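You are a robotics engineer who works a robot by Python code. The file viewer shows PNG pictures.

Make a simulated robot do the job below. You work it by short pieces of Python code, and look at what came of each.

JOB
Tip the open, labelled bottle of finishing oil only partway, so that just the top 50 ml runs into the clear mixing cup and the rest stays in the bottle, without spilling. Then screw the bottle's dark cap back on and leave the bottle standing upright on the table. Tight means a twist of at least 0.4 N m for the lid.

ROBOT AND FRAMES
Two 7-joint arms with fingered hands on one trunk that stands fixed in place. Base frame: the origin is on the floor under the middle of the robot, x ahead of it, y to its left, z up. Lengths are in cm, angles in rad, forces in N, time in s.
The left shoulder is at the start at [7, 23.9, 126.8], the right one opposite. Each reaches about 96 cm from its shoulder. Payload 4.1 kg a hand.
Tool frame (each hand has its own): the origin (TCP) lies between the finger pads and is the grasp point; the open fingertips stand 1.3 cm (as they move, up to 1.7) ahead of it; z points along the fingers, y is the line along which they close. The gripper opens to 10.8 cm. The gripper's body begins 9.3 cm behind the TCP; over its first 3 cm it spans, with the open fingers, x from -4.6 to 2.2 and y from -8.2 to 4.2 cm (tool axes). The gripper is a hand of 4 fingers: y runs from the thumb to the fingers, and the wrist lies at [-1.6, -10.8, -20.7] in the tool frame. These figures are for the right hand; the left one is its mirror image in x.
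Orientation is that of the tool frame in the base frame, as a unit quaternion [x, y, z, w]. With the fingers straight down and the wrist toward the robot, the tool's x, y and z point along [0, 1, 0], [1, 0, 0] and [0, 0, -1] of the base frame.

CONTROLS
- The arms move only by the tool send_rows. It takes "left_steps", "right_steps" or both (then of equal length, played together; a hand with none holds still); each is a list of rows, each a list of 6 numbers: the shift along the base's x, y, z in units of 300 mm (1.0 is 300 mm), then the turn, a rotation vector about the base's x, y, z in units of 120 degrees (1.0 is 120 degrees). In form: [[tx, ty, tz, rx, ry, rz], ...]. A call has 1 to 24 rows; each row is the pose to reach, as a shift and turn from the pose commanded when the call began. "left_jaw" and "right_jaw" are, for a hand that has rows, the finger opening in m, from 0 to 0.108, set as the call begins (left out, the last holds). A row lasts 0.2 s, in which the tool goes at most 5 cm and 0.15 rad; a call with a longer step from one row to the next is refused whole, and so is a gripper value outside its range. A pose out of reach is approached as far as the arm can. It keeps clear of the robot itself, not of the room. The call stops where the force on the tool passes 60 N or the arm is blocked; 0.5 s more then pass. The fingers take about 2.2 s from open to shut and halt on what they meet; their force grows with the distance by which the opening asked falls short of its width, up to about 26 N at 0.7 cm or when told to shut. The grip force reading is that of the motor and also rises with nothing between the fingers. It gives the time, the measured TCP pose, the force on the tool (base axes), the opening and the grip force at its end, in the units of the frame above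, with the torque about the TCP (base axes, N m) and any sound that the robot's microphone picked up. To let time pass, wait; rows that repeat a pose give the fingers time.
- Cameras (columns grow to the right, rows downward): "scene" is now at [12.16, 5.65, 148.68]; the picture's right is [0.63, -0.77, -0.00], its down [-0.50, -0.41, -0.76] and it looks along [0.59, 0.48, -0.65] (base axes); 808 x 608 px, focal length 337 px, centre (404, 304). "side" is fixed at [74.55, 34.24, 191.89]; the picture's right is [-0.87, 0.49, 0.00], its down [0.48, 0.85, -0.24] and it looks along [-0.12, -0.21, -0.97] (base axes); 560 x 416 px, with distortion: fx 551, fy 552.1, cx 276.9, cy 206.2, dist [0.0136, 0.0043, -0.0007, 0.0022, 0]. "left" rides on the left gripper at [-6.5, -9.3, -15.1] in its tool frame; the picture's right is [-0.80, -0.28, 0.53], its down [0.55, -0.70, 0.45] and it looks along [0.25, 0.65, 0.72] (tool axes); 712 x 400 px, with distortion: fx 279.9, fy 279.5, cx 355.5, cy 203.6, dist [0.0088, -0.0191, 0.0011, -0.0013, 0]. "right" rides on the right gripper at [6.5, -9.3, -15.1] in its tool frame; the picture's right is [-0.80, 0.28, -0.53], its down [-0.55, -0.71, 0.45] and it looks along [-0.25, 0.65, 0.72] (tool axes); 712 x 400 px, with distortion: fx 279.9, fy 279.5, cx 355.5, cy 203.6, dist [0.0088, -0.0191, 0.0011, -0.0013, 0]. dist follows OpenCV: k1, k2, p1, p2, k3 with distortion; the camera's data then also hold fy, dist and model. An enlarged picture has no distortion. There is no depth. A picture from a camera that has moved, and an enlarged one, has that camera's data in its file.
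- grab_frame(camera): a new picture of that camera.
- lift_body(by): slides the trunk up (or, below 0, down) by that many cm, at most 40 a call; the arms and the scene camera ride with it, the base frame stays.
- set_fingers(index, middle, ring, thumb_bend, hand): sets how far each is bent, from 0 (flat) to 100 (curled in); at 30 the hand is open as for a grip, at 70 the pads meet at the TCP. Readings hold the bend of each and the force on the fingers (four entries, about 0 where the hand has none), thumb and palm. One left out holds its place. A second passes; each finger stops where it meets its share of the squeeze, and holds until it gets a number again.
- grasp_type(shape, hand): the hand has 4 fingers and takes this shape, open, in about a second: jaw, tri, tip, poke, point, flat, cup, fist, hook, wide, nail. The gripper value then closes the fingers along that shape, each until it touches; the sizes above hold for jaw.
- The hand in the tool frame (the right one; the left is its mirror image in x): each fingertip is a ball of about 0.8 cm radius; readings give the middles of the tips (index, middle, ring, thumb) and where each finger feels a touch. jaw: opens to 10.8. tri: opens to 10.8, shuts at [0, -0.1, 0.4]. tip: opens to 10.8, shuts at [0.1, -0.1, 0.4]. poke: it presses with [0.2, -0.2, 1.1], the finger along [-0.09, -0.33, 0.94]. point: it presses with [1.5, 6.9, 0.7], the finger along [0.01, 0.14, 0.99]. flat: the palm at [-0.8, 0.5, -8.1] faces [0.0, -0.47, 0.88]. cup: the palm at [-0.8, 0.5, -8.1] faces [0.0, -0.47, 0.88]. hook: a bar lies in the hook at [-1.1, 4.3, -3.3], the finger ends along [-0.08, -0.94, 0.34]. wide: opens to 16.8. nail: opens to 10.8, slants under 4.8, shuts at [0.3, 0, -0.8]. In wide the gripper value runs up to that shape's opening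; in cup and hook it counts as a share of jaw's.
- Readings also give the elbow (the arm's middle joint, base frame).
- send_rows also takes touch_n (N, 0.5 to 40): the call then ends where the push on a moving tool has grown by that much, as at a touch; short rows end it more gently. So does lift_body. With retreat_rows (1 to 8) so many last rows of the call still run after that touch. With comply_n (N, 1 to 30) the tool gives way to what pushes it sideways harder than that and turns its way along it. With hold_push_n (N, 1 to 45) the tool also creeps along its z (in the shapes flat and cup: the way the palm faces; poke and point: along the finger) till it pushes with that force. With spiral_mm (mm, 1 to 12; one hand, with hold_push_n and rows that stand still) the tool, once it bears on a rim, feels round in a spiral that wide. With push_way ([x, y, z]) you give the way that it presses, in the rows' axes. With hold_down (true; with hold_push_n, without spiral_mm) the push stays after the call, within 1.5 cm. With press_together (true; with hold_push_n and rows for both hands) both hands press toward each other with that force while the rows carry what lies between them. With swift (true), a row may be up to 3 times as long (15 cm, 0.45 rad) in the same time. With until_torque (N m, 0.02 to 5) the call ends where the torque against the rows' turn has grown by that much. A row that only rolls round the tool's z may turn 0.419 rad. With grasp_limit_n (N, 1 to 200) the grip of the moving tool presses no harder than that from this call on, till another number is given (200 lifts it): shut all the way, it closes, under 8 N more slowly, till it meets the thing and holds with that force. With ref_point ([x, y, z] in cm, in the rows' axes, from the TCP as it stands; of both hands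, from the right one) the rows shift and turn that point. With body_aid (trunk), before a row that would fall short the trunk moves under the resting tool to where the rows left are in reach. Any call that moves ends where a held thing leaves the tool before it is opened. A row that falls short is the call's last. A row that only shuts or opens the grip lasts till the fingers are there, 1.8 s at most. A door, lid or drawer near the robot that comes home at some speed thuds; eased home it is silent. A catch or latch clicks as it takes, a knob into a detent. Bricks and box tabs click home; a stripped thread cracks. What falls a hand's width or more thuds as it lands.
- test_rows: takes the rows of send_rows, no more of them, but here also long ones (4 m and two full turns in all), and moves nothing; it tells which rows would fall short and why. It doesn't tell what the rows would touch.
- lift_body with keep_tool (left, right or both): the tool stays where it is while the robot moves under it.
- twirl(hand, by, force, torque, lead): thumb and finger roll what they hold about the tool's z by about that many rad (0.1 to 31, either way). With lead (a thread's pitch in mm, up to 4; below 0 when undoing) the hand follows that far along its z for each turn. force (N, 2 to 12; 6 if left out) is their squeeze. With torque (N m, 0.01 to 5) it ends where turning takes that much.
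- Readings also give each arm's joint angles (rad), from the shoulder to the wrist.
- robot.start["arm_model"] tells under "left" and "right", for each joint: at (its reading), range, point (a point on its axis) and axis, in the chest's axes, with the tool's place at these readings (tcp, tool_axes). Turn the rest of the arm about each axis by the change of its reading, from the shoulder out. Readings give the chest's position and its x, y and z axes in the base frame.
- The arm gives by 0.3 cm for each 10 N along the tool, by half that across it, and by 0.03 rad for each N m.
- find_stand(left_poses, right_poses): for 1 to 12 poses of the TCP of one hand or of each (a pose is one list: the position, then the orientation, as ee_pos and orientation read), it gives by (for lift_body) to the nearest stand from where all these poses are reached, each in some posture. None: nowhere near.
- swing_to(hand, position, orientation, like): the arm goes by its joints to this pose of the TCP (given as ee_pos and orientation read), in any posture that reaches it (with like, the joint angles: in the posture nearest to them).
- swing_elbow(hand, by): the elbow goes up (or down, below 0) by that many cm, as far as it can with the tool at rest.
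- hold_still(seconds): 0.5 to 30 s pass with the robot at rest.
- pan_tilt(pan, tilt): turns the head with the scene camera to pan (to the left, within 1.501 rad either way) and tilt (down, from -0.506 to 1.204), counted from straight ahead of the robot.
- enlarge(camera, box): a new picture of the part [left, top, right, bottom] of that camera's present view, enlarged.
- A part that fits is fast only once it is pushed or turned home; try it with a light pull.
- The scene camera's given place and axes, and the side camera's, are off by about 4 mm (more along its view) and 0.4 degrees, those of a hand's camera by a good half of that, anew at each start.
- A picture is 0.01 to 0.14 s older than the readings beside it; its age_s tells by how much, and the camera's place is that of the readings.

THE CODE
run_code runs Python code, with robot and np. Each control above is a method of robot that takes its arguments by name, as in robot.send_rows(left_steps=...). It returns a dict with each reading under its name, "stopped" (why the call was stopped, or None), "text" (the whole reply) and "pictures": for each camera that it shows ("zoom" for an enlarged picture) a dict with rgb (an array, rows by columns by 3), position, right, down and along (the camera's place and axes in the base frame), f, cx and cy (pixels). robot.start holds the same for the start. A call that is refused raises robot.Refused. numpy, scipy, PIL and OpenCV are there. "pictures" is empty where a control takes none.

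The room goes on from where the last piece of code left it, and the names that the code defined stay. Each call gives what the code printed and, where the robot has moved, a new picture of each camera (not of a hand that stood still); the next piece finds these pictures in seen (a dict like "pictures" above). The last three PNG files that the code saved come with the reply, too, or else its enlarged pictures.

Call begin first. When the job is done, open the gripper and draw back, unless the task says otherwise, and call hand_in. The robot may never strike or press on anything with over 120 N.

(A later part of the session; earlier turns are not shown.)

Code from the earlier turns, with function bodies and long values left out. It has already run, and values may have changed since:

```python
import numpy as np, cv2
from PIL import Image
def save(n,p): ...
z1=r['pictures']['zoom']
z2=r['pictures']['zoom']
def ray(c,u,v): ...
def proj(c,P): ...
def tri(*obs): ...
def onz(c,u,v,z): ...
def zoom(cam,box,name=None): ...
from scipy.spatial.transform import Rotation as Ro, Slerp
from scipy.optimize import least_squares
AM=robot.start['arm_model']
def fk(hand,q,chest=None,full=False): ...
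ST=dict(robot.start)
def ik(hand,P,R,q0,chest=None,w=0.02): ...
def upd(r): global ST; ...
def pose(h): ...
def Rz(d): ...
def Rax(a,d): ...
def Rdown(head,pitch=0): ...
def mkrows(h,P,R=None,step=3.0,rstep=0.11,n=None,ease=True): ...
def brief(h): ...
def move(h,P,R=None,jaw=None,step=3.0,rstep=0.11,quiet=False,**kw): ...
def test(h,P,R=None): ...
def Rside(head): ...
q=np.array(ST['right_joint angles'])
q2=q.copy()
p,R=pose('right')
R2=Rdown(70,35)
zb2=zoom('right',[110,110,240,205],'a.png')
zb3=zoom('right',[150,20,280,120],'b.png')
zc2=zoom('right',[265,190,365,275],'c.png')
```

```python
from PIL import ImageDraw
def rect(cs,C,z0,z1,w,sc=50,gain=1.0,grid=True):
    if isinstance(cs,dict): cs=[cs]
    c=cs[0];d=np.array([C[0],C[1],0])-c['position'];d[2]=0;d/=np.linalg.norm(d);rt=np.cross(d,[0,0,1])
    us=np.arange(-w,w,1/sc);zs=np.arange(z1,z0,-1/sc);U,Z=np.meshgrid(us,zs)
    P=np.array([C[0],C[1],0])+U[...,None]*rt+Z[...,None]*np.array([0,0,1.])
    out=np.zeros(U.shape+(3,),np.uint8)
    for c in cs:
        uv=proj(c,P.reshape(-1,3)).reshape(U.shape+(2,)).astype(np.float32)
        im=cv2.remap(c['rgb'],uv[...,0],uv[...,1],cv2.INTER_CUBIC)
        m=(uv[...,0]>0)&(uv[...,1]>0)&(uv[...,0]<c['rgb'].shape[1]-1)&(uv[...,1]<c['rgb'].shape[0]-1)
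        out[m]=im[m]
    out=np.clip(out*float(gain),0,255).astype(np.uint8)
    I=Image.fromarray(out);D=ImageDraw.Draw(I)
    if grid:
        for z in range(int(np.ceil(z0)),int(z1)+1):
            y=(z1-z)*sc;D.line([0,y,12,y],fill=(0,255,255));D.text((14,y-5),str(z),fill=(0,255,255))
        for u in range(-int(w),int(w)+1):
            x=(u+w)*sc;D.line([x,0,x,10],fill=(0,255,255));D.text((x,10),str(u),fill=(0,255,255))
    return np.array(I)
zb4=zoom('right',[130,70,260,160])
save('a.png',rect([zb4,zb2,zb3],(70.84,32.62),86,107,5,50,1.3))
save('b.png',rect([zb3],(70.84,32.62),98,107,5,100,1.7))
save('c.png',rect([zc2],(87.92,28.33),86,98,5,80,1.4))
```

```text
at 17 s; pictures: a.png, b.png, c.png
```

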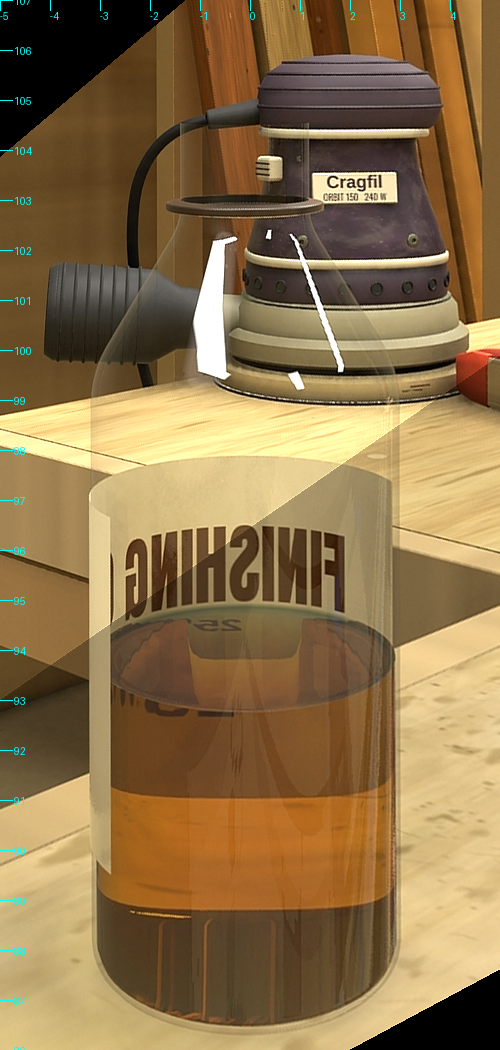

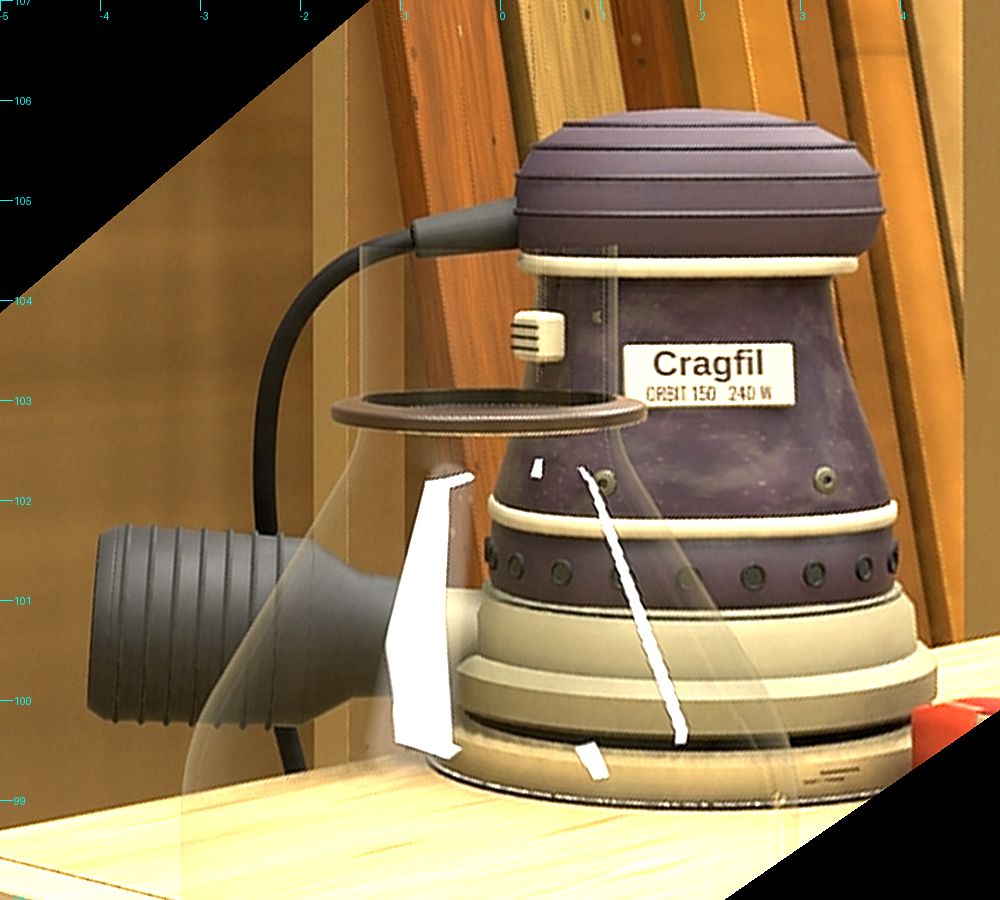

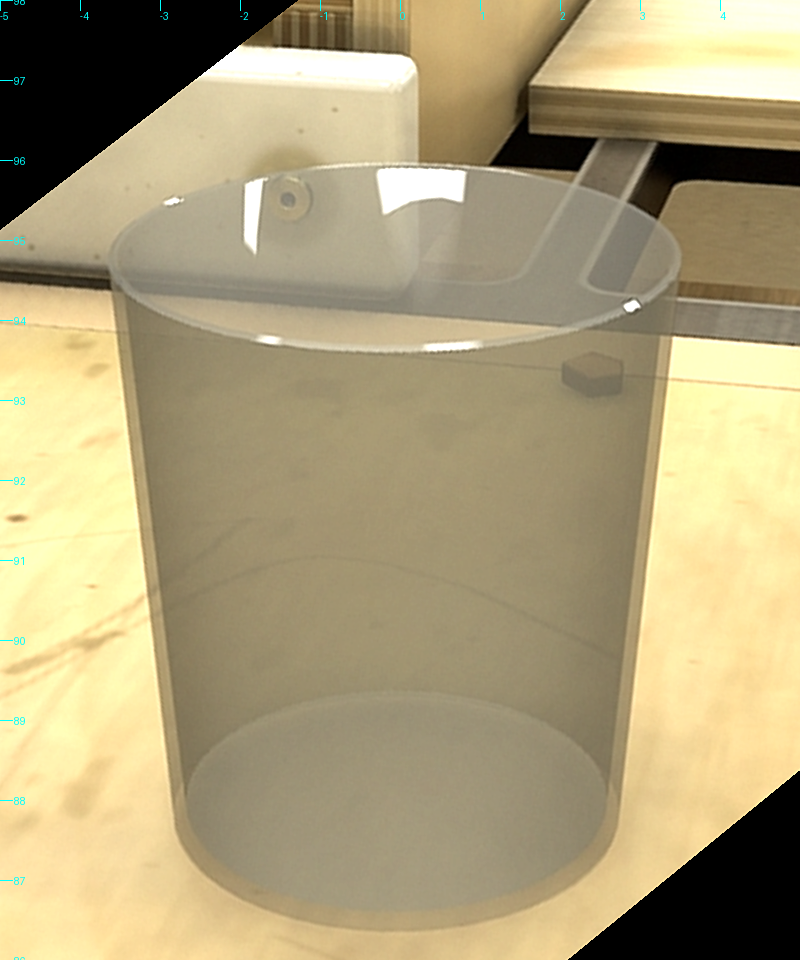

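```python
np.set_printoptions(suppress=True,precision=3)
def Rg(head,pitch=0):
    R=Rside(head);return Rax(R[:,1],pitch)@R
print(Rg(-30,8)[:,2])
B0=np.array([70.8,32.6,88.05]);CUP=np.array([87.9,28.33,88.05])
Rgr=Rg(-30,8)
pre=B0+[0,0,8.5]-12*Rside(-30)[:,2]
print(pre)
test('left',pre+[0,0,8],Rgr)
test('left',pre,Rgr)
def ik2(hand,P,R,q0,elz=None,chest=None):
    rg=np.array(AM[hand]['range']);q0=np.clip(q0,rg[:,0]+.03,rg[:,1]-.03)
    def f(q):
        p,r,pts=fk(hand,q,chest,True)
        return np.r_[p-P,30*Ro.from_matrix(r@R.T).as_rotvec(),0.02*(q-q0),0 if elz is None else 0.02*(pts[3][2]-elz)]
    s=least_squares(f,q0,bounds=(rg[:,0]+.02,rg[:,1]-.02))
    return s.x,np.linalg.norm(s.fun[:6])
for q0 in ([0.3,0.7,0.3,1.8,1.0,-0.8,0.3],[0.3,0.7,0.3,1.8,-2.0,0.8,-2.5],[0.3,0.7,0.3,1.8,-1.0,0.8,2.5],[0.3,0.7,0.3,1.8,1.0,0.8,0]):
    q=np.array(q0);print('--')
    seq=[('pre',pre,Rgr),('grasp',B0+[0,0,8.5],Rgr),('lift',B0+[0,0,16],Rgr)]
    d=np.array([np.cos(np.radians(-75)),np.sin(np.radians(-75)),0]);ax=np.cross([0,0,1],d)
    for th in (30,60,90):
        T=Rax(ax,th);top=CUP+[0,0,10.5+(90-th)*0.12]-d*(90-th)*0.12
        seq.append((th,top-T@np.array([0,0,8.]),T@Rgr))
    for n,P,R in seq:
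        q,e=ik2('left',P,R,q,elz=106);pts=fk('left',q,None,True)[2]
        print(n,q.round(2),round(e,2),pts[3].round(1),pts[5].round(1))
```

```text
[ 0.858 -0.495 -0.139]
[60.408 38.6   96.55 ]
every row is in reach
left fingertips at the last pose, as now bent (base frame): [[63.8, 43.4, 105.5], [63.6, 43.6, 103.6], [63.1, 44.0, 101.9], [57.4, 33.1, 103.9]]
every row is in reach
left fingertips at the last pose, as now bent (base frame): [[63.8, 43.4, 97.5], [63.6, 43.6, 95.6], [63.1, 44.0, 93.9], [57.4, 33.1, 95.9]]
--
pre [-0.14  0.68 -0.24  1.84 -0.85 -0.44  2.98] 0.01 [ 4.7 47.3 96.2] [37.1 39.6 97.8]
grasp [ 0.16  0.62 -0.43  1.63 -0.81 -0.56  2.98] 0.01 [16.2 45.  95.7] [47.4 33.6 97.8]
lift [ 0.27  0.85 -0.58  1.82 -0.59 -0.77  2.98] 0.0 [ 19.1  50.9 101.9] [ 47.4  33.6 105.3]
30 [ 0.61  0.8  -0.74  1.2  -0.59 -0.54  2.69] 0.0 [ 30.   47.7 106. ] [ 62.1  38.6 103.4]
60 [ 0.65  0.76 -0.77  1.25 -0.5  -0.71  2.08] 0.0 [ 31.5  46.3 106. ] [ 63.   35.  104.8]
90 [ 0.72  0.68 -0.82  1.23 -0.53 -0.88  1.57] 0.0 [ 34.2  43.1 106. ] [ 64.6  29.1 105.5]
--
pre [-0.16  0.51  0.2   1.93 -2.84  0.38 -1.41] 0.01 [ 3.9 43.2 93.5] [37.1 39.6 97.8]
grasp [ 0.11  0.26  0.22  1.72 -2.84  0.42 -1.71] 0.01 [14.7 34.5 90.4] [47.4 33.6 97.8]
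lift [ 0.17  0.26  0.29  1.87 -2.84  0.64 -1.71] 0.01 [17.1 34.3 90.9] [ 47.4  33.6 105.3]
30 [ 0.5   0.37  0.29  1.26 -2.84  0.43 -2.27] 0.01 [29.1 36.7 97.3] [ 62.1  38.6 103.4]
60 [ 0.54  0.23  0.46  1.26 -2.84  0.44 -2.98] 2.21 [30.3 32.  96.6] [ 62.7  37.3 104.1]
90 [ 0.58  0.53  0.05  1.23 -2.84  0.48 -2.98] 8.08 [ 31.3  41.1 101.5] [ 64.3  37.6 106.9]
--
pre [-0.14  0.68 -0.24  1.84 -0.85 -0.44  2.98] 0.01 [ 4.7 47.3 96.2] [37.1 39.6 97.8]
grasp [ 0.16  0.62 -0.43  1.63 -0.81 -0.56  2.98] 0.01 [16.2 45.  95.7] [47.4 33.6 97.8]
lift [ 0.27  0.85 -0.58  1.82 -0.59 -0.77  2.98] 0.0 [ 19.1  50.9 101.9] [ 47.4  33.6 105.3]
30 [ 0.61  0.8  -0.74  1.2  -0.59 -0.54  2.69] 0.0 [ 30.   47.7 106. ] [ 62.1  38.6 103.4]
60 [ 0.65  0.76 -0.77  1.25 -0.5  -0.71  2.08] 0.0 [ 31.5  46.3 106. ] [ 63.   35.  104.8]
90 [ 0.72  0.68 -0.82  1.23 -0.53 -0.88  1.57] 0.0 [ 34.2  43.1 106. ] [ 64.6  29.1 105.5]
--
pre [-0.05  1.03 -0.29  2.09  2.68  0.71 -0.22] 0.0 [  8.6  56.4 106. ] [37.1 39.6 97.8]
grasp [ 0.35  0.96 -0.6   1.88  2.71  0.83 -0.19] 0.0 [ 21.   53.4 106. ] [47.4 33.6 97.8]
lift [ 0.74  1.23 -1.03  2.02  2.84  1.05  0.08] 0.08 [ 26.6  56.7 119. ] [ 47.4  33.6 105.2]
30 [ 1.    1.03 -1.27  1.38  2.84  0.75 -0.26] 1.05 [ 35.1  50.7 119.6] [ 61.9  39.  102.4]
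60 [ 0.63  0.75 -0.45  1.4   2.84  0.74 -1.5 ] 1.77 [ 31.4  46.6 106.3] [ 62.9  34.3 103.1]
90 [ 0.7   0.67 -0.44  1.4   2.82  0.89 -2.08] 0.0 [ 33.9  43.5 106. ] [ 64.6  29.  105.6]
at 17 s; pictures: scene, side
```

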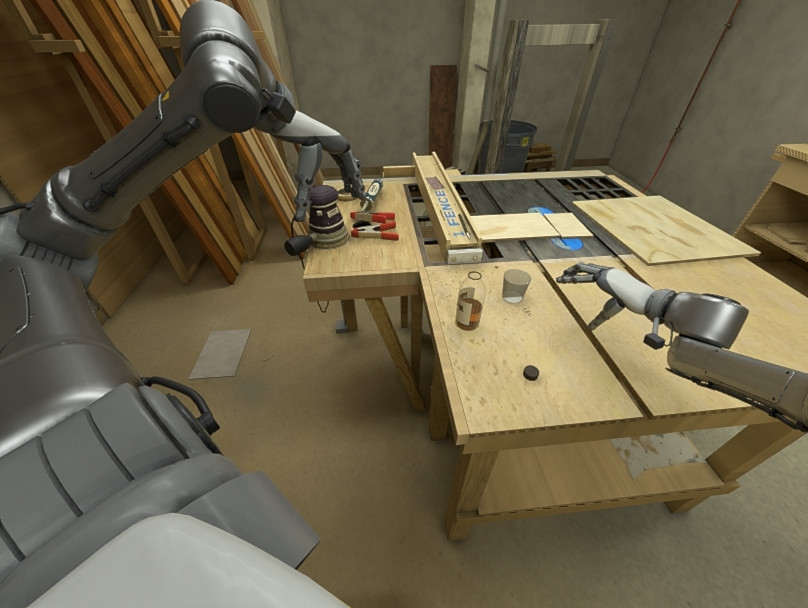

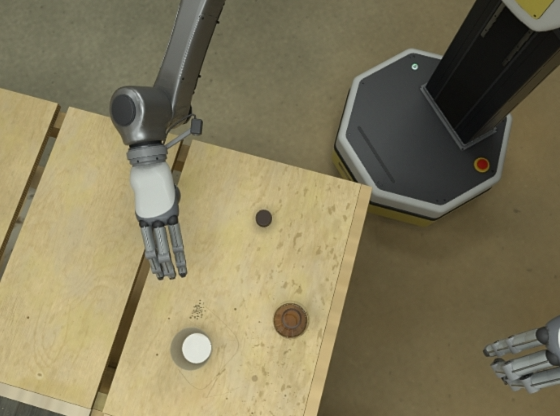

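```python
def scan(head,php,q0,elz,chest=None,show=False,capP=(66,20)):
    Rgr=Rg(head,8);pre=B0+[0,0,8.5]-12*Rside(head)[:,2]
    q=np.array(q0)
    seq=[('pre',pre,Rgr),('grasp',B0+[0,0,8.5],Rgr),('cap',np.r_[capP,96.5],Rgr),('lift',B0+[0,0,14],Rgr)]
    d=np.array([np.cos(np.radians(php)),np.sin(np.radians(php)),0]);ax=np.cross([0,0,1],d)
    for th in (30,60,80,92):
        T=Rax(ax,th);top=CUP+[0,0,10.5+(90-th)*0.12]-d*(90-th)*0.12
        seq.append((th,top-T@np.array([0,0,8.]),T@Rgr))
    rg=np.array(AM['left']['range']);out=[]
    for n,P,R in seq:
        q,e=ik2('left',P,R,q,elz=elz,chest=chest);pts=fk('left',q,chest,True)[2]
        out.append((np.min(np.minimum(q-rg[:,0],rg[:,1]-q)),abs(q[5]),e))
        if show: print(n,q.round(2),round(e,2),pts[3].round(1),pts[5].round(1))
    o=np.array(out);return o[:,0].min().round(2),o[:,1].min().round(2),o[:,2].max().round(2)
for head in (-65,-50,-10,5,20):
  for phi in (35,55):
    for elz in (95,105):
        q0=[0.3,0.7,0.3,1.8,0.2,-0.8,1.5] if head<-30 else [0.3,0.7,0.0,1.8,2.0,0.8,-0.5]
        print(head,phi,elz,scan(head,head-phi,q0,elz))
```

```text
-65 35 95 (np.float64(0.65), np.float64(0.26), np.float64(0.02))
-65 35 105 (np.float64(0.02), np.float64(0.0), np.float64(0.01))
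-65 55 95 (np.float64(0.33), np.float64(0.26), np.float64(2.45))
-65 55 105 (np.float64(0.02), np.float64(0.0), np.float64(2.46))
-50 35 95 (np.float64(0.18), np.float64(0.24), np.float64(0.0))
-50 35 105 (np.float64(0.02), np.float64(0.01), np.float64(0.01))
-50 55 95 (np.float64(0.18), np.float64(0.24), np.float64(0.01))
-50 55 105 (np.float64(0.02), np.float64(0.01), np.float64(0.01))
-10 35 95 (np.float64(0.19), np.float64(1.0), np.float64(0.0))
-10 35 105 (np.float64(0.02), np.float64(1.22), np.float64(0.0))
-10 55 95 (np.float64(0.23), np.float64(0.56), np.float64(0.0))
-10 55 105 (np.float64(0.14), np.float64(1.05), np.float64(0.0))
5 35 95 (np.float64(0.25), np.float64(1.29), np.float64(0.0))
5 35 105 (np.float64(0.02), np.float64(1.6), np.float64(0.0))
5 55 95 (np.float64(0.25), np.float64(0.89), np.float64(0.0))
5 55 105 (np.float64(0.02), np.float64(1.44), np.float64(0.0))
20 35 95 (np.float64(0.02), np.float64(1.42), np.float64(0.02))
20 35 105 (np.float64(0.02), np.float64(1.63), np.float64(0.01))
20 55 95 (np.float64(0.02), np.float64(1.23), np.float64(0.0))
20 55 105 (np.float64(0.02), np.float64(1.63), np.float64(0.0))
at 17 s; pictures: none, as the robot has not moved
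```

```python
for ch in (126.84,133):
  for head,phi,elz in ((-10,55,100),(-15,50,100)):
    print(ch,head,phi,elz);scan(head,head-phi,[0.3,0.7,0.0,1.8,2.0,0.8,-0.5],elz+ch-126.84,[0.47,0.19,ch],True)
print(scan(-55,-90,[0.3,0.7,0.3,1.8,0.2,-0.8,1.5],97,None,True))
```

```text
126.84 -10 55 100
pre [ 0.06  0.82 -0.45  2.22  2.51  1.29 -0.32] 0.0 [ 11.8  50.9 100. ] [36.7 27.6 97.8]
grasp [ 0.34  0.72 -0.52  1.9   2.57  1.23 -0.33] 0.0 [ 22.2  47.1 100. ] [48.5 25.5 97.8]
cap [ 0.5   0.63 -0.86  2.02  2.48  1.62 -0.27] 0.0 [ 27.5  42.9 100. ] [43.7 12.9 97.8]
lift [ 0.34  0.71 -0.39  2.    2.66  1.25 -0.49] 0.0 [ 22.3  47.1 100. ] [ 48.5  25.5 103.3]
30 [ 0.51  0.55 -0.22  1.5   2.57  0.91 -1.05] 0.0 [ 29.   41.3 100.1] [ 61.3  30.5 101.4]
60 [ 0.54  0.51 -0.25  1.49  2.47  0.94 -1.52] 0.0 [ 30.1  39.9 100. ] [ 62.3  28.4 101.4]
80 [ 0.57  0.47 -0.27  1.46  2.39  0.95 -1.85] 0.0 [ 31.3  38.  100. ] [ 63.4  26.1 101.6]
92 [ 0.6   0.43 -0.27  1.43  2.33  0.95 -2.04] 0.0 [ 32.2  36.5 100. ] [ 64.2  24.3 101.6]
126.84 -15 50 100
pre [-0.02  0.82 -0.34  2.2   2.57  1.1  -0.36] 0.0 [  9.3  51.3 100. ] [36.4 30.6 97.8]
grasp [ 0.3   0.74 -0.47  1.9   2.61  1.09 -0.36] 0.0 [ 20.8  47.9 100. ] [48.  27.5 97.8]
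cap [ 0.45  0.67 -0.82  2.04  2.5   1.49 -0.29] 0.0 [ 26.   44.3 100. ] [43.2 14.9 97.8]
lift [ 0.3   0.73 -0.34  2.    2.72  1.12 -0.53] 0.0 [ 20.9  47.9 100. ] [ 48.   27.5 103.3]
30 [ 0.49  0.56 -0.17  1.5   2.71  0.82 -1.18] 0.0 [ 28.4  42.  100.1] [ 60.9  32.2 102.4]
60 [ 0.53  0.51 -0.18  1.49  2.61  0.9  -1.67] 0.0 [ 29.9  40.1 100. ] [ 62.2  29.5 103.1]
80 [ 0.58  0.46 -0.2   1.47  2.52  0.94 -1.99] 0.0 [ 31.5  37.8 100. ] [ 63.5  26.6 103.5]
92 [ 0.61  0.41 -0.2   1.44  2.45  0.95 -2.19] 0.0 [ 32.6  35.9 100. ] [ 64.5  24.4 103.6]
133 -10 55 100
pre [ 0.09  0.83 -0.62  2.08  2.4   1.29 -0.14] 0.0 [ 12.9  50.7 106.1] [36.7 27.6 97.8]
grasp [ 0.37  0.72 -0.67  1.76  2.48  1.21 -0.14] 0.0 [ 23.   46.6 106.2] [48.5 25.5 97.8]
cap [ 0.52  0.62 -1.01  1.87  2.45  1.6  -0.09] 0.0 [ 28.1  42.2 106.1] [43.7 12.9 97.8]
lift [ 0.34  0.72 -0.54  1.89  2.56  1.22 -0.31] 0.0 [ 22.2  47.1 106.2] [ 48.5  25.5 103.3]
30 [ 0.52  0.55 -0.36  1.37  2.45  0.89 -0.83] 0.0 [ 29.2  41.1 106.2] [ 61.3  30.5 101.4]
60 [ 0.55  0.52 -0.38  1.35  2.36  0.93 -1.3 ] 0.0 [ 30.3  39.6 106.2] [ 62.3  28.4 101.4]
80 [ 0.58  0.47 -0.39  1.32  2.29  0.95 -1.63] 0.0 [ 31.5  37.8 106.2] [ 63.4  26.1 101.6]
92 [ 0.61  0.43 -0.4   1.29  2.23  0.95 -1.82] 0.0 [ 32.4  36.2 106.2] [ 64.2  24.3 101.6]
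133 -15 50 100
pre [ 0.02  0.83 -0.51  2.07  2.41  1.1  -0.16] 0.0 [ 10.3  51.1 106.1] [36.4 30.6 97.8]
grasp [ 0.33  0.74 -0.62  1.77  2.49  1.08 -0.16] 0.0 [ 21.6  47.5 106.1] [48.  27.5 97.8]
cap [ 0.48  0.66 -0.97  1.9   2.44  1.48 -0.11] 0.0 [ 26.7  43.7 106.1] [43.2 14.9 97.8]
lift [ 0.3   0.74 -0.49  1.89  2.6   1.09 -0.34] 0.0 [ 20.8  47.9 106.2] [ 48.   27.5 103.3]
30 [ 0.5   0.57 -0.3   1.38  2.57  0.78 -0.94] 0.0 [ 28.4  42.  106.2] [ 60.9  32.2 102.4]
60 [ 0.54  0.53 -0.31  1.37  2.5   0.87 -1.45] 0.0 [ 29.9  40.2 106.2] [ 62.2  29.5 103.1]
80 [ 0.58  0.47 -0.32  1.35  2.42  0.92 -1.77] 0.0 [ 31.4  37.9 106.2] [ 63.5  26.6 103.5]
92 [ 0.61  0.42 -0.33  1.31  2.35  0.94 -1.97] 0.0 [ 32.5  36.  106.2] [ 64.5  24.4 103.6]
pre [-0.03  0.68  0.09  1.81  1.34 -0.4   0.85] 0.0 [ 9.1 48.3 97. ] [43.2 53.2 97.8]
grasp [ 0.16  0.65 -0.27  1.7   0.54 -0.2   1.62] 0.0 [16.1 46.3 96.6] [50.1 43.4 97.8]
cap [ 0.16  0.68 -0.56  1.72 -0.8  -0.26  2.98] 0.0 [15.8 46.5 96.7] [45.3 30.8 97.8]
lift [ 0.17  0.67 -0.2   1.81  0.55 -0.34  1.65] 0.0 [16.7 47.  97.3] [ 50.1  43.4 103.3]
30 [ 0.7   0.38  0.29  1.1   0.85 -0.7   0.3 ] 0.0 [ 35.5  35.5 102.4] [ 67.1  48.2 105.3]
60 [ 0.7   0.31  0.21  1.19  0.42 -0.69  0.18] 0.0 [ 35.5  32.8 101.3] [ 67.1  43.1 108.1]
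80 [ 0.69  0.24  0.15  1.22  0.11 -0.67  0.12] 0.0 [ 35.4  30.3 100.4] [ 67.1  38.  109.2]
92 [ 0.69  0.2   0.11  1.21 -0.09 -0.65  0.09] 0.0 [ 35.2  28.6 100. ] [ 67.2  34.4 109.3]
(np.float64(0.03), np.float64(0.2), np.float64(0.0))
at 17 s; pictures: none, as the robot has not moved
```

```python
HEAD=-15;Rgr=Rg(HEAD,8);hz=Rside(HEAD)[:,2]
pre=B0+[0,0,8.5]-12*hz
P=pre+[-2,6,10]
q,e=ik2('left',P,Rgr,np.array([0,0.82,-0.34,2.2,2.4,1.1,-0.36]),elz=100);print(q,e)
def swing(h,P,R,like=None):
    try:
        a=dict(hand=h,position=list(map(float,P)),orientation=Ro.from_matrix(R).as_quat().tolist())
        if like is not None:a['like']=list(map(float,like))
        r=upd(robot.swing_to(**a));brief(h);print(ST[h+'_joint angles'],ST[h+'_elbow'])
    except robot.Refused as e: print('refused',e)
swing('left',P,Rgr,q)
```

```text
[ 0.135  1.356 -0.467  2.372  2.842  1.303 -0.036] 0.24728844622373422
left t 21.2 p [ 57.24  41.68 106.62] F [0.8, 1.1, 0.1] T [0.02, -0.04, -0.01] open 10.78 grip 0.1 stopped None
[0.112, 1.349, -0.429, 2.384, 2.859, 1.3, -0.059] [12.18, 60.7, 117.52]
at 21 s; pictures: scene, left, side
```

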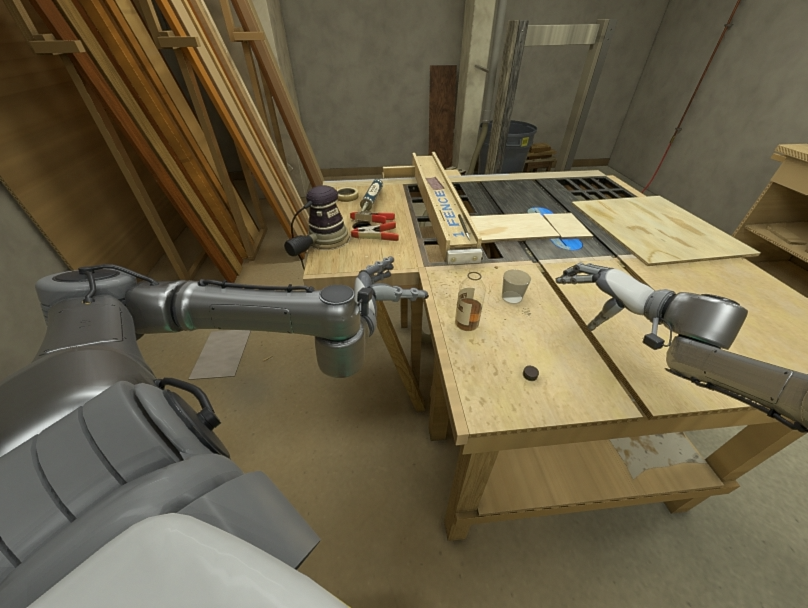

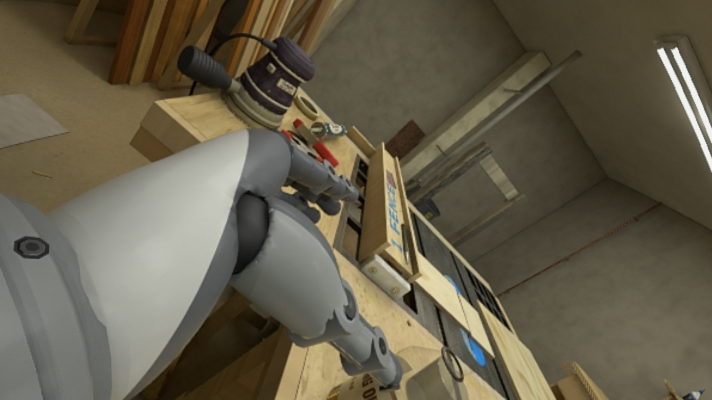

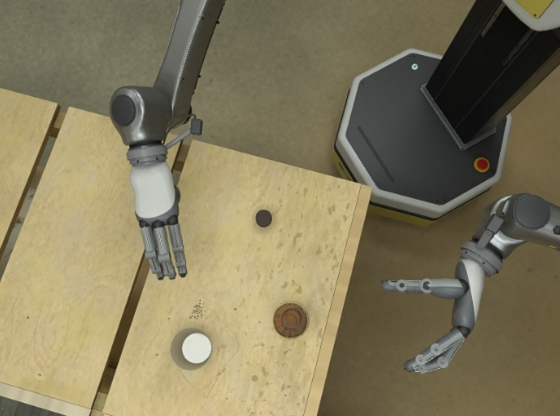

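```python
def jaw(h,w,n=4,**kw):
    r=upd(robot.send_rows(**{h+'_steps':[[0]*6]*n,h+'_jaw':w},**kw));brief(h);print(ST[h+'_bend'],ST[h+'_finger forces'],ST[h+'_fingertips']);return r
r=jaw('left',0.062)
z=zoom('side',[380,240,540,400])
p,R=pose('left');im=z['rgb'].copy()
for dz,col in((0,(255,0,0)),(-2,(0,255,0)),(-4,(0,0,255))):
    pts=[p+R@np.array([0,3.06*np.cos(a),dz+3.06*np.sin(a)]) for a in np.linspace(0,6.28,60)]
    cv2.polylines(im,[proj(z,pts).astype(np.int32)],True,col,1)
save('a.png',cv2.resize(im,None,fx=1.6,fy=1.6,interpolation=cv2.INTER_CUBIC))
z=zoom('scene',[280,260,440,390]);im=z['rgb'].copy()
W=p+R@np.array([1.6,-10.8,-20.7])
for dz in (0,-3,-6,-9):
    pts=[W+np.array([3.8*np.cos(a),3.8*np.sin(a),dz]) for a in np.linspace(0,6.28,60)]
    cv2.polylines(im,[proj(z,pts).astype(np.int32)],True,(255,0,0),1)
save('b.png',im)
```

```text
left t 23.6 p [ 57.21  41.67 106.59] F [-0.7, 0.0, 0.6] T [0.0, 0.01, -0.02] open 6.14 grip 0.1 stopped None
[47.0, 47.0, 47.0, 47.0] [0.1, 0.0, 0.1, 0.0, 0.1, 0.0] [[-0.87, 3.77, 0.34], [0.96, 3.83, 0.55], [2.7, 3.88, 0.0], [0.39, -3.99, 0.3]]
at 24 s; pictures: scene, left, side, a.png, b.png
```

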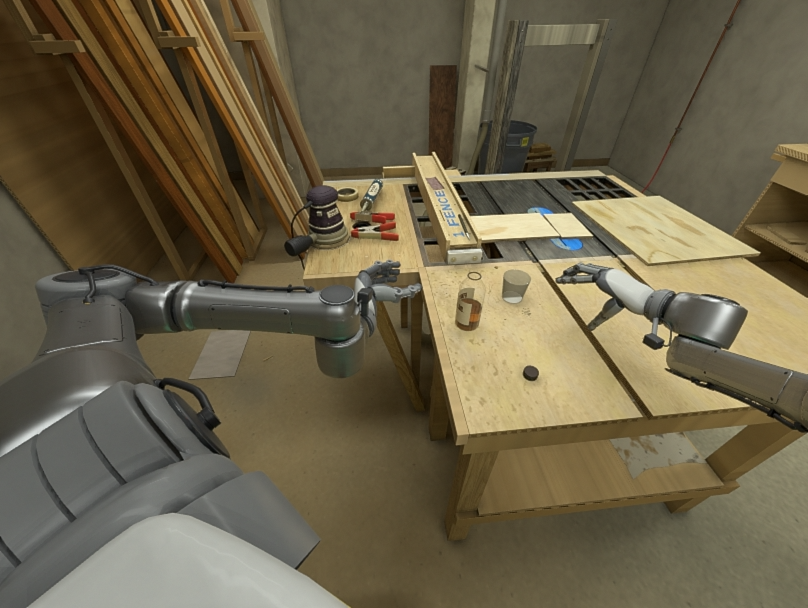

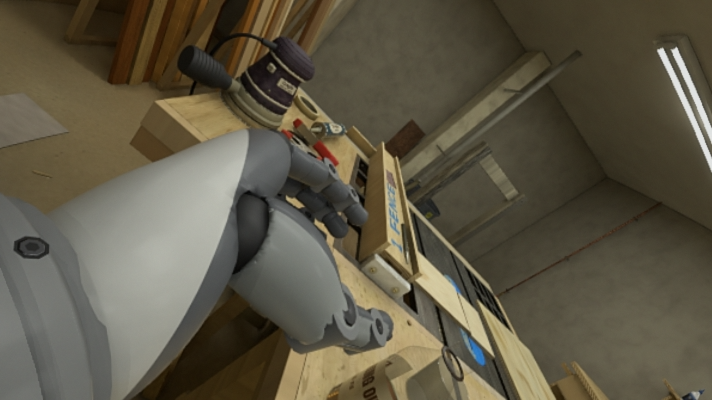

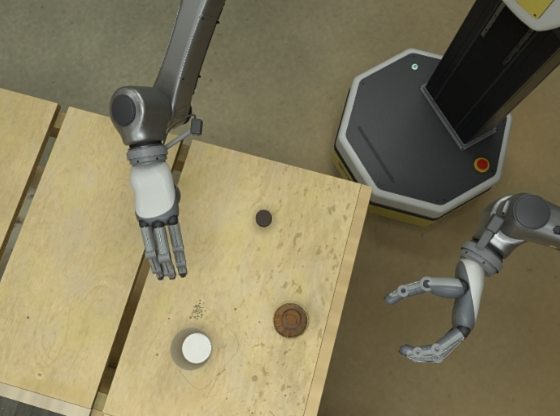

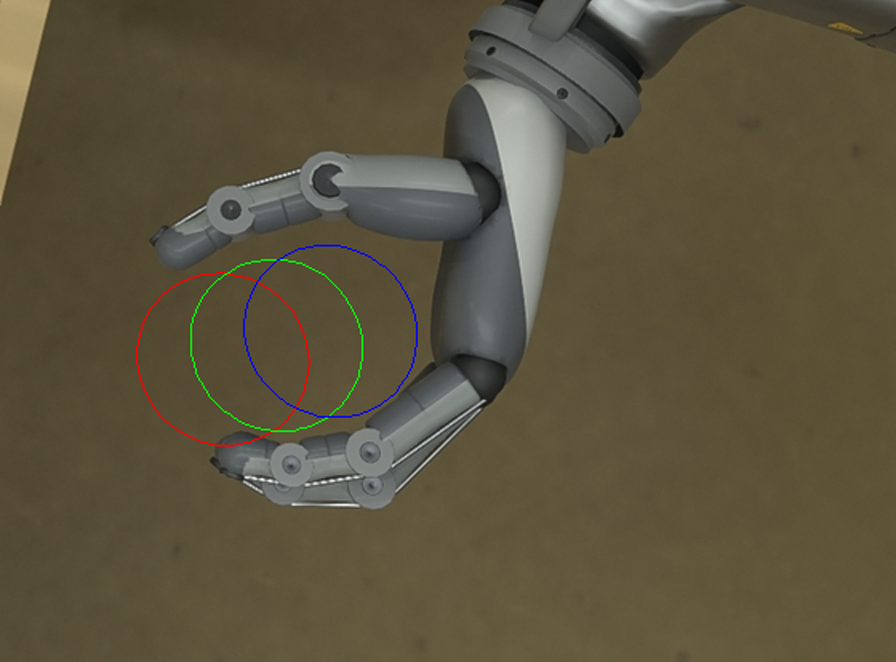

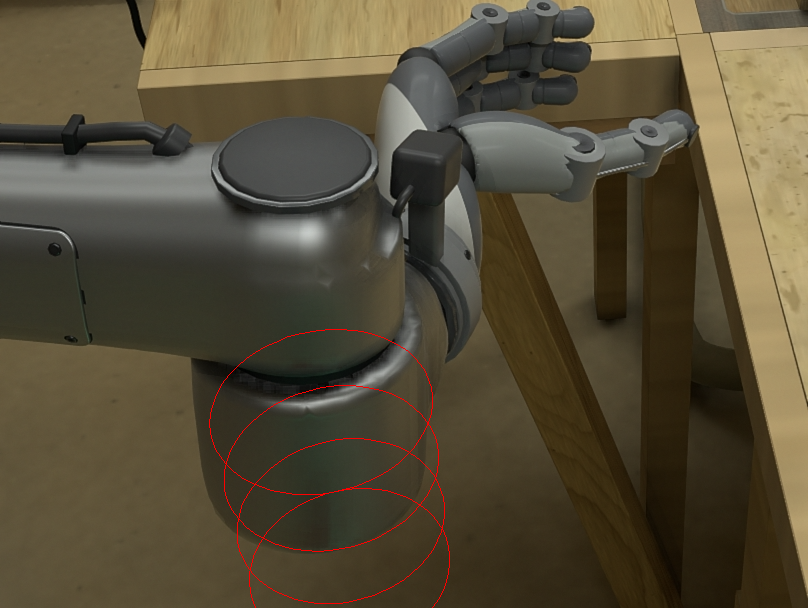

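```python
B0=np.array([70.75,32.6,88.05])
pre=B0+[0,0,8.5]-9*hz
test('left',pre,Rgr)
r=move('left',pre,Rgr,jaw=0.108,step=1.5);print(ST['left_joint angles'],ST['left_elbow'])
for i in range(3):
    r=upd(robot.hold_still(seconds=30));print(r['left_mean force'],r['right_mean force'],r['clock'])
```

```text
every row is in reach
left fingertips at the last pose, as now bent (base frame): [[63.5, 38.5, 97.4], [63.4, 38.5, 95.5], [62.7, 38.8, 93.8], [61.3, 31.1, 96.1]]
left t 25.9 p [62.13 34.91 96.53] F [-0.4, -1.4, 0.7] T [-0.02, 0.01, 0.01] open 10.36 grip 0.0 stopped None
[0.22, 0.99, -0.634, 2.162, 2.595, 1.286, -0.148] [16.52, 54.56, 105.59]
[-0.03, -0.09, -0.06] [-0.02, -0.03, 0.0] 56.0
[0.0, -0.02, -0.01] [0.03, 0.05, -0.04] 86.0
[-0.01, -0.01, 0.0] [-0.04, 0.04, 0.02] 116.0
at 116 s; pictures: scene, left, side
```

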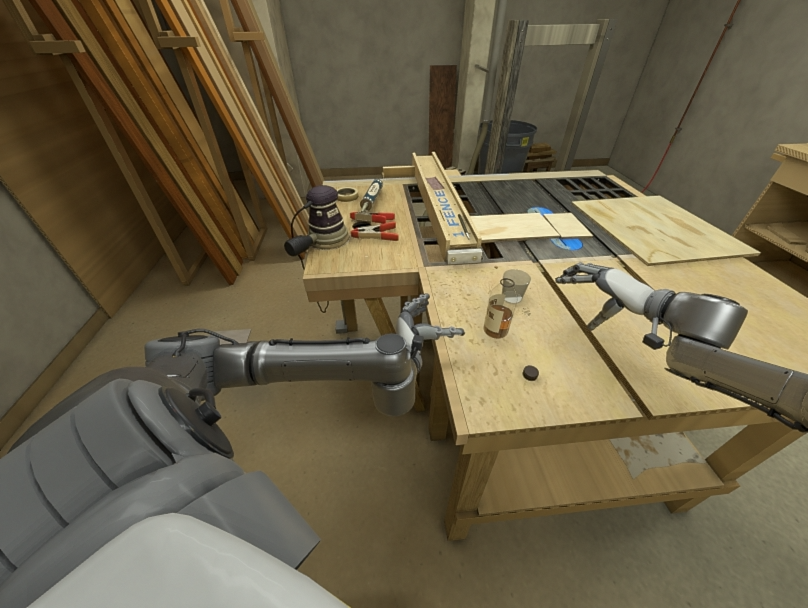

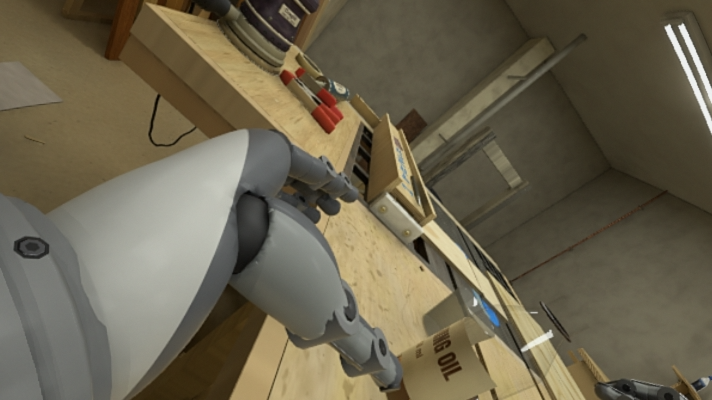

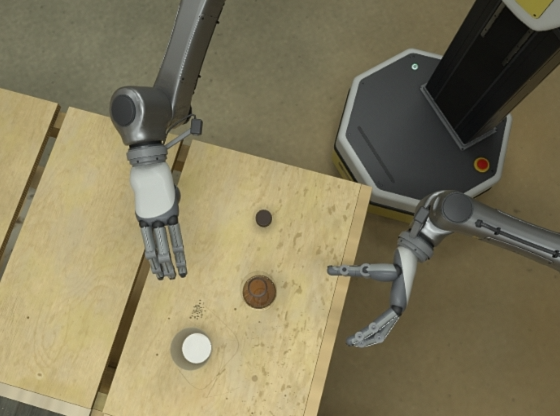

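```python
s1=zoom('side',[150,190,350,390],'a.png')
s2=zoom('scene',[450,260,560,350],'b.png')
g=robot.grab_frame(camera='right')['pictures']['right'];save('c.png',g)
```

```text
at 116 s; pictures: a.png, b.png, c.png
```

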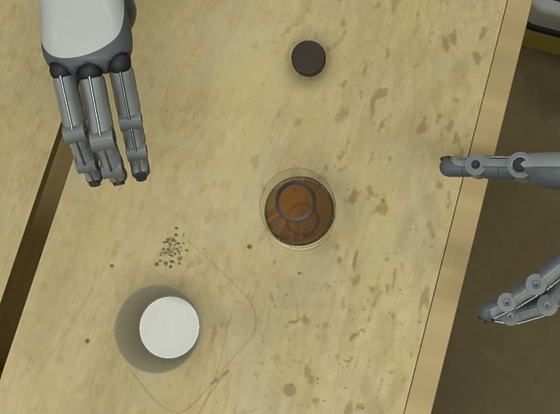

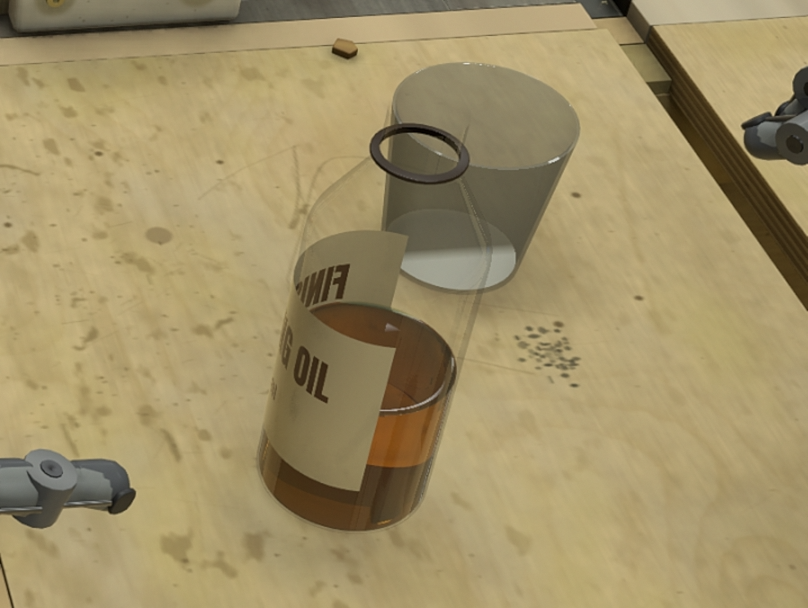

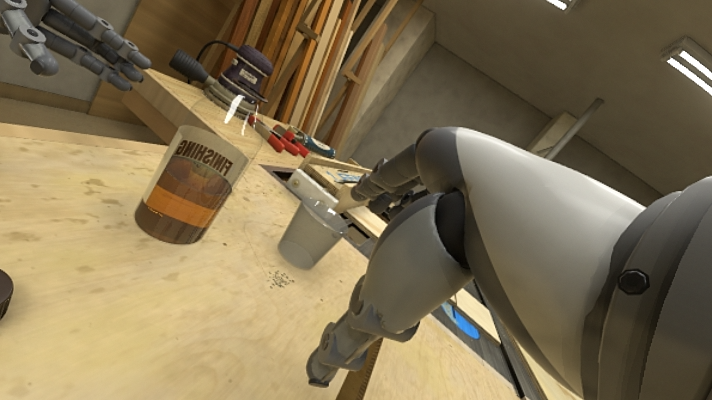

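```python
print(tri((s1,295.5,201),(s2,420,153)), tri((z2,366,266),(z1,266,143)))
print(onz(s1,295.5,201,103.3),onz(z2,366,266,103.3))
za=zoom('right',[115,140,265,250]);zb=zoom('right',[160,55,310,165])
l1=zoom('left',[490,280,620,370],'b.png')
P1=tri((s1,295.5,201),(s2,420,153))[0]
save('a.png',rect([za,zb],P1[:2],85,107,5,50,1.3))
```

```text
(array([ 73.19,  25.65, 103.41]), [0.11, 0.11]) (array([ 70.86,  32.62, 103.38]), [0.17, 0.17])
[ 73.23  25.54 103.3 ] [ 70.93  32.47 103.3 ]
at 116 s; pictures: b.png, a.png
```

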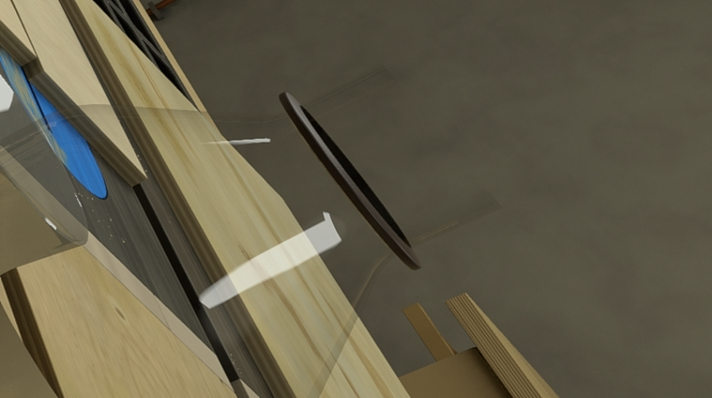

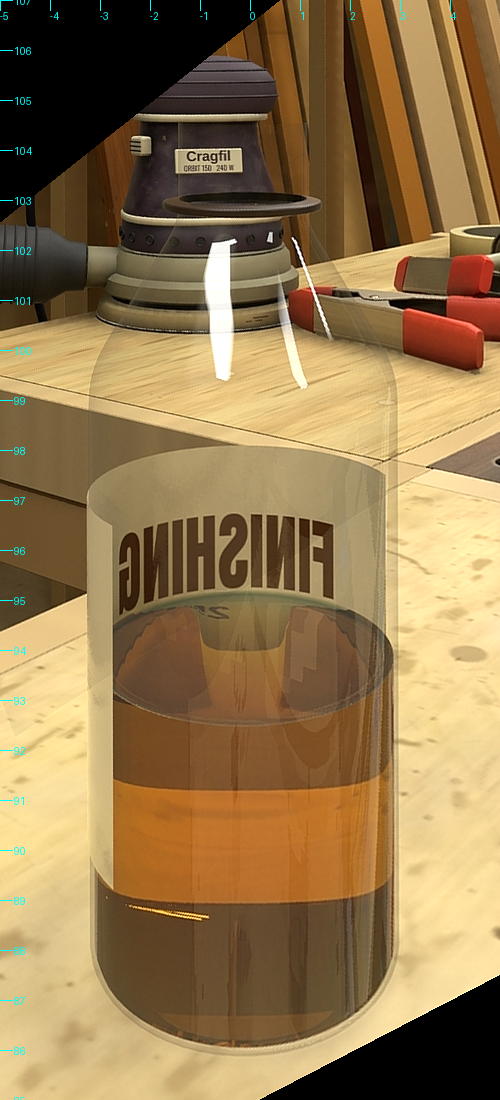

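```python
zr=zb
def unrect(c,C,z1,w,sc,x,y):
    d=np.array([C[0],C[1],0])-c['position'];d[2]=0;d/=np.linalg.norm(d);rt=np.cross(d,[0,0,1])
    P=np.array([C[0],C[1],0])+(x/sc-w)*rt+np.array([0,0,z1-y/sc]);return proj(c,P)[0]
uv=unrect(zb,P1,107,5,50,242,204)
print(tri((zb,*uv),(l1,350,181)))
Bn=tri((zb,*uv),(l1,350,181))[0]
zl=zoom('right',[130,135,250,215]);zl2=zoom('right',[125,175,245,255])
lev0=(zl,zl2,Bn.copy())
save('a.png',rect([zl2,zl],Bn[:2],85,96,4,100,1.5))
save('b.png',zl)
```

```text
(array([ 73.01,  25.31, 103.16]), [0.2, 0.2])
at 116 s; pictures: a.png, b.png
```

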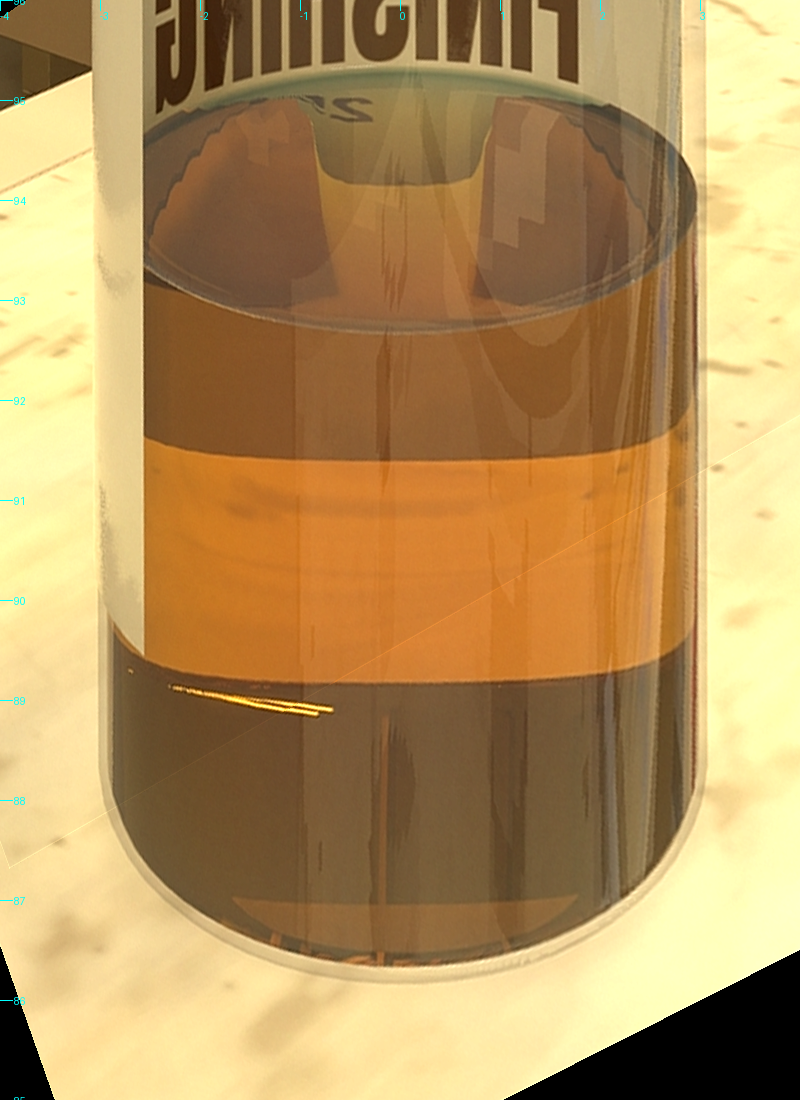

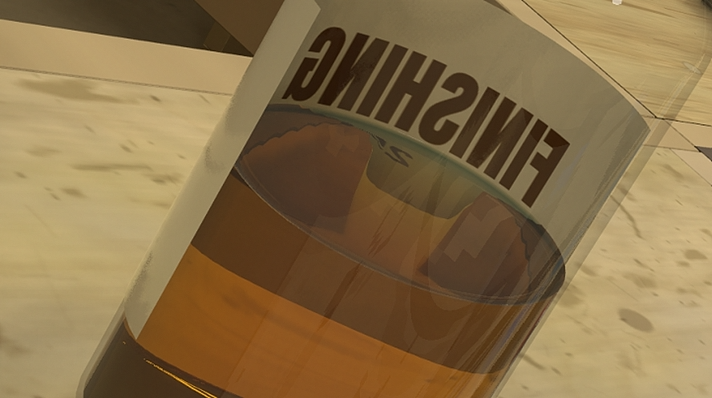

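```python
B1=np.array([73.05,25.45,88.1])
pre=B1+[0,0,8.5]-7*hz
r=move('left',pre,Rgr,step=1.0,touch_n=4);print(ST['left_joint angles'],ST['left_elbow'],ST['left_fingertips'])
```

```text
left t 120.0 p [66.23 27.14 96.73] F [-0.5, 0.6, -0.5] T [0.03, -0.01, -0.02] open 10.36 grip 0.0 stopped None
[0.354, 0.792, -0.698, 2.075, 2.55, 1.36, -0.264] [22.23, 48.66, 101.54] [[-0.87, 6.09, 0.38], [1.03, 6.07, 0.4], [2.84, 6.23, -0.04], [0.75, -6.06, 0.18]]
at 120 s; pictures: scene, left, side
```

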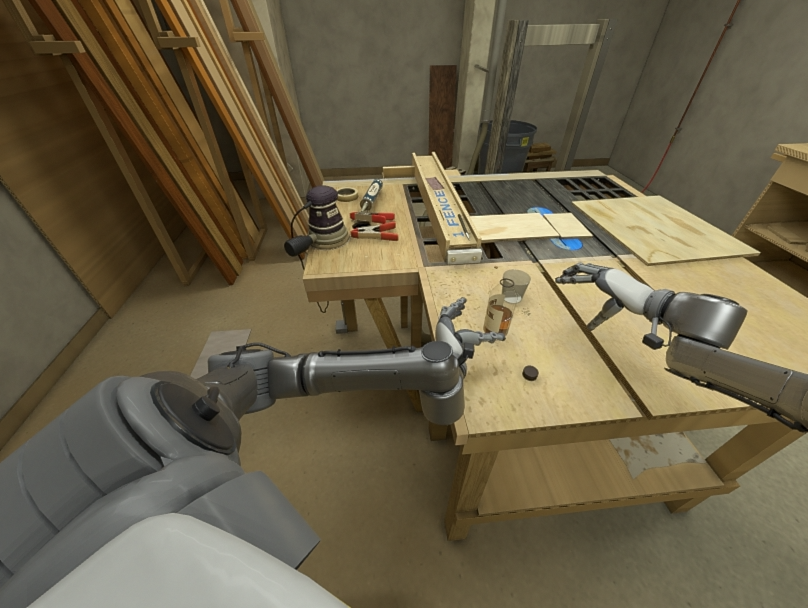

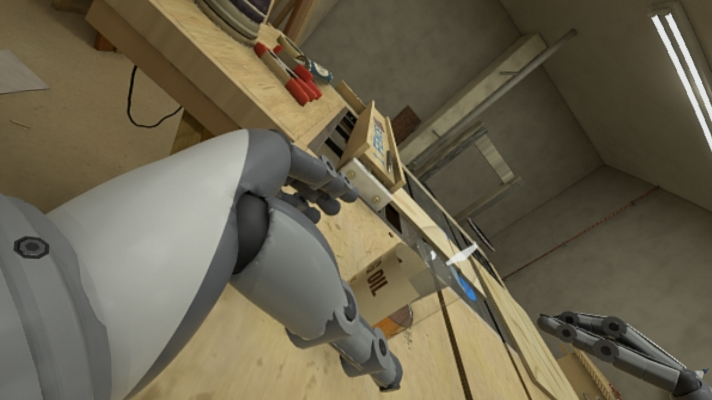

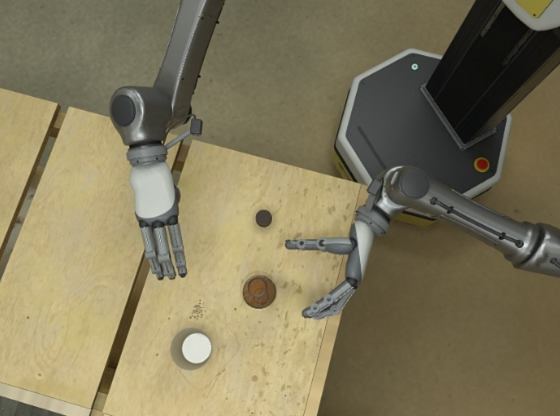

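```python
r=move('left',B1+[0,0,8.5]+0.55*hz,Rgr,step=0.7,touch_n=3);print(ST['left_finger forces'])
z=zoom('side',[215,230,335,345]);p,R=pose('left');im=z['rgb'].copy()
for t in ST['left_fingertips']:
    cv2.circle(im,tuple(proj(z,p+R@np.array(t))[0].astype(int)),3,(255,0,0),-1)
cv2.circle(im,tuple(proj(z,p)[0].astype(int)),3,(0,255,0),-1)
save('a.png',im)
```

```text
left t 123.5 p [73.53 25.43 96.48] F [0.8, 0.7, -0.4] T [0.02, 0.0, 0.01] open 10.36 grip 0.1 stopped None
[0.0, 0.0, 0.1, 0.0, 0.0, 0.1]
at 123 s; pictures: scene, left, side, a.png
```

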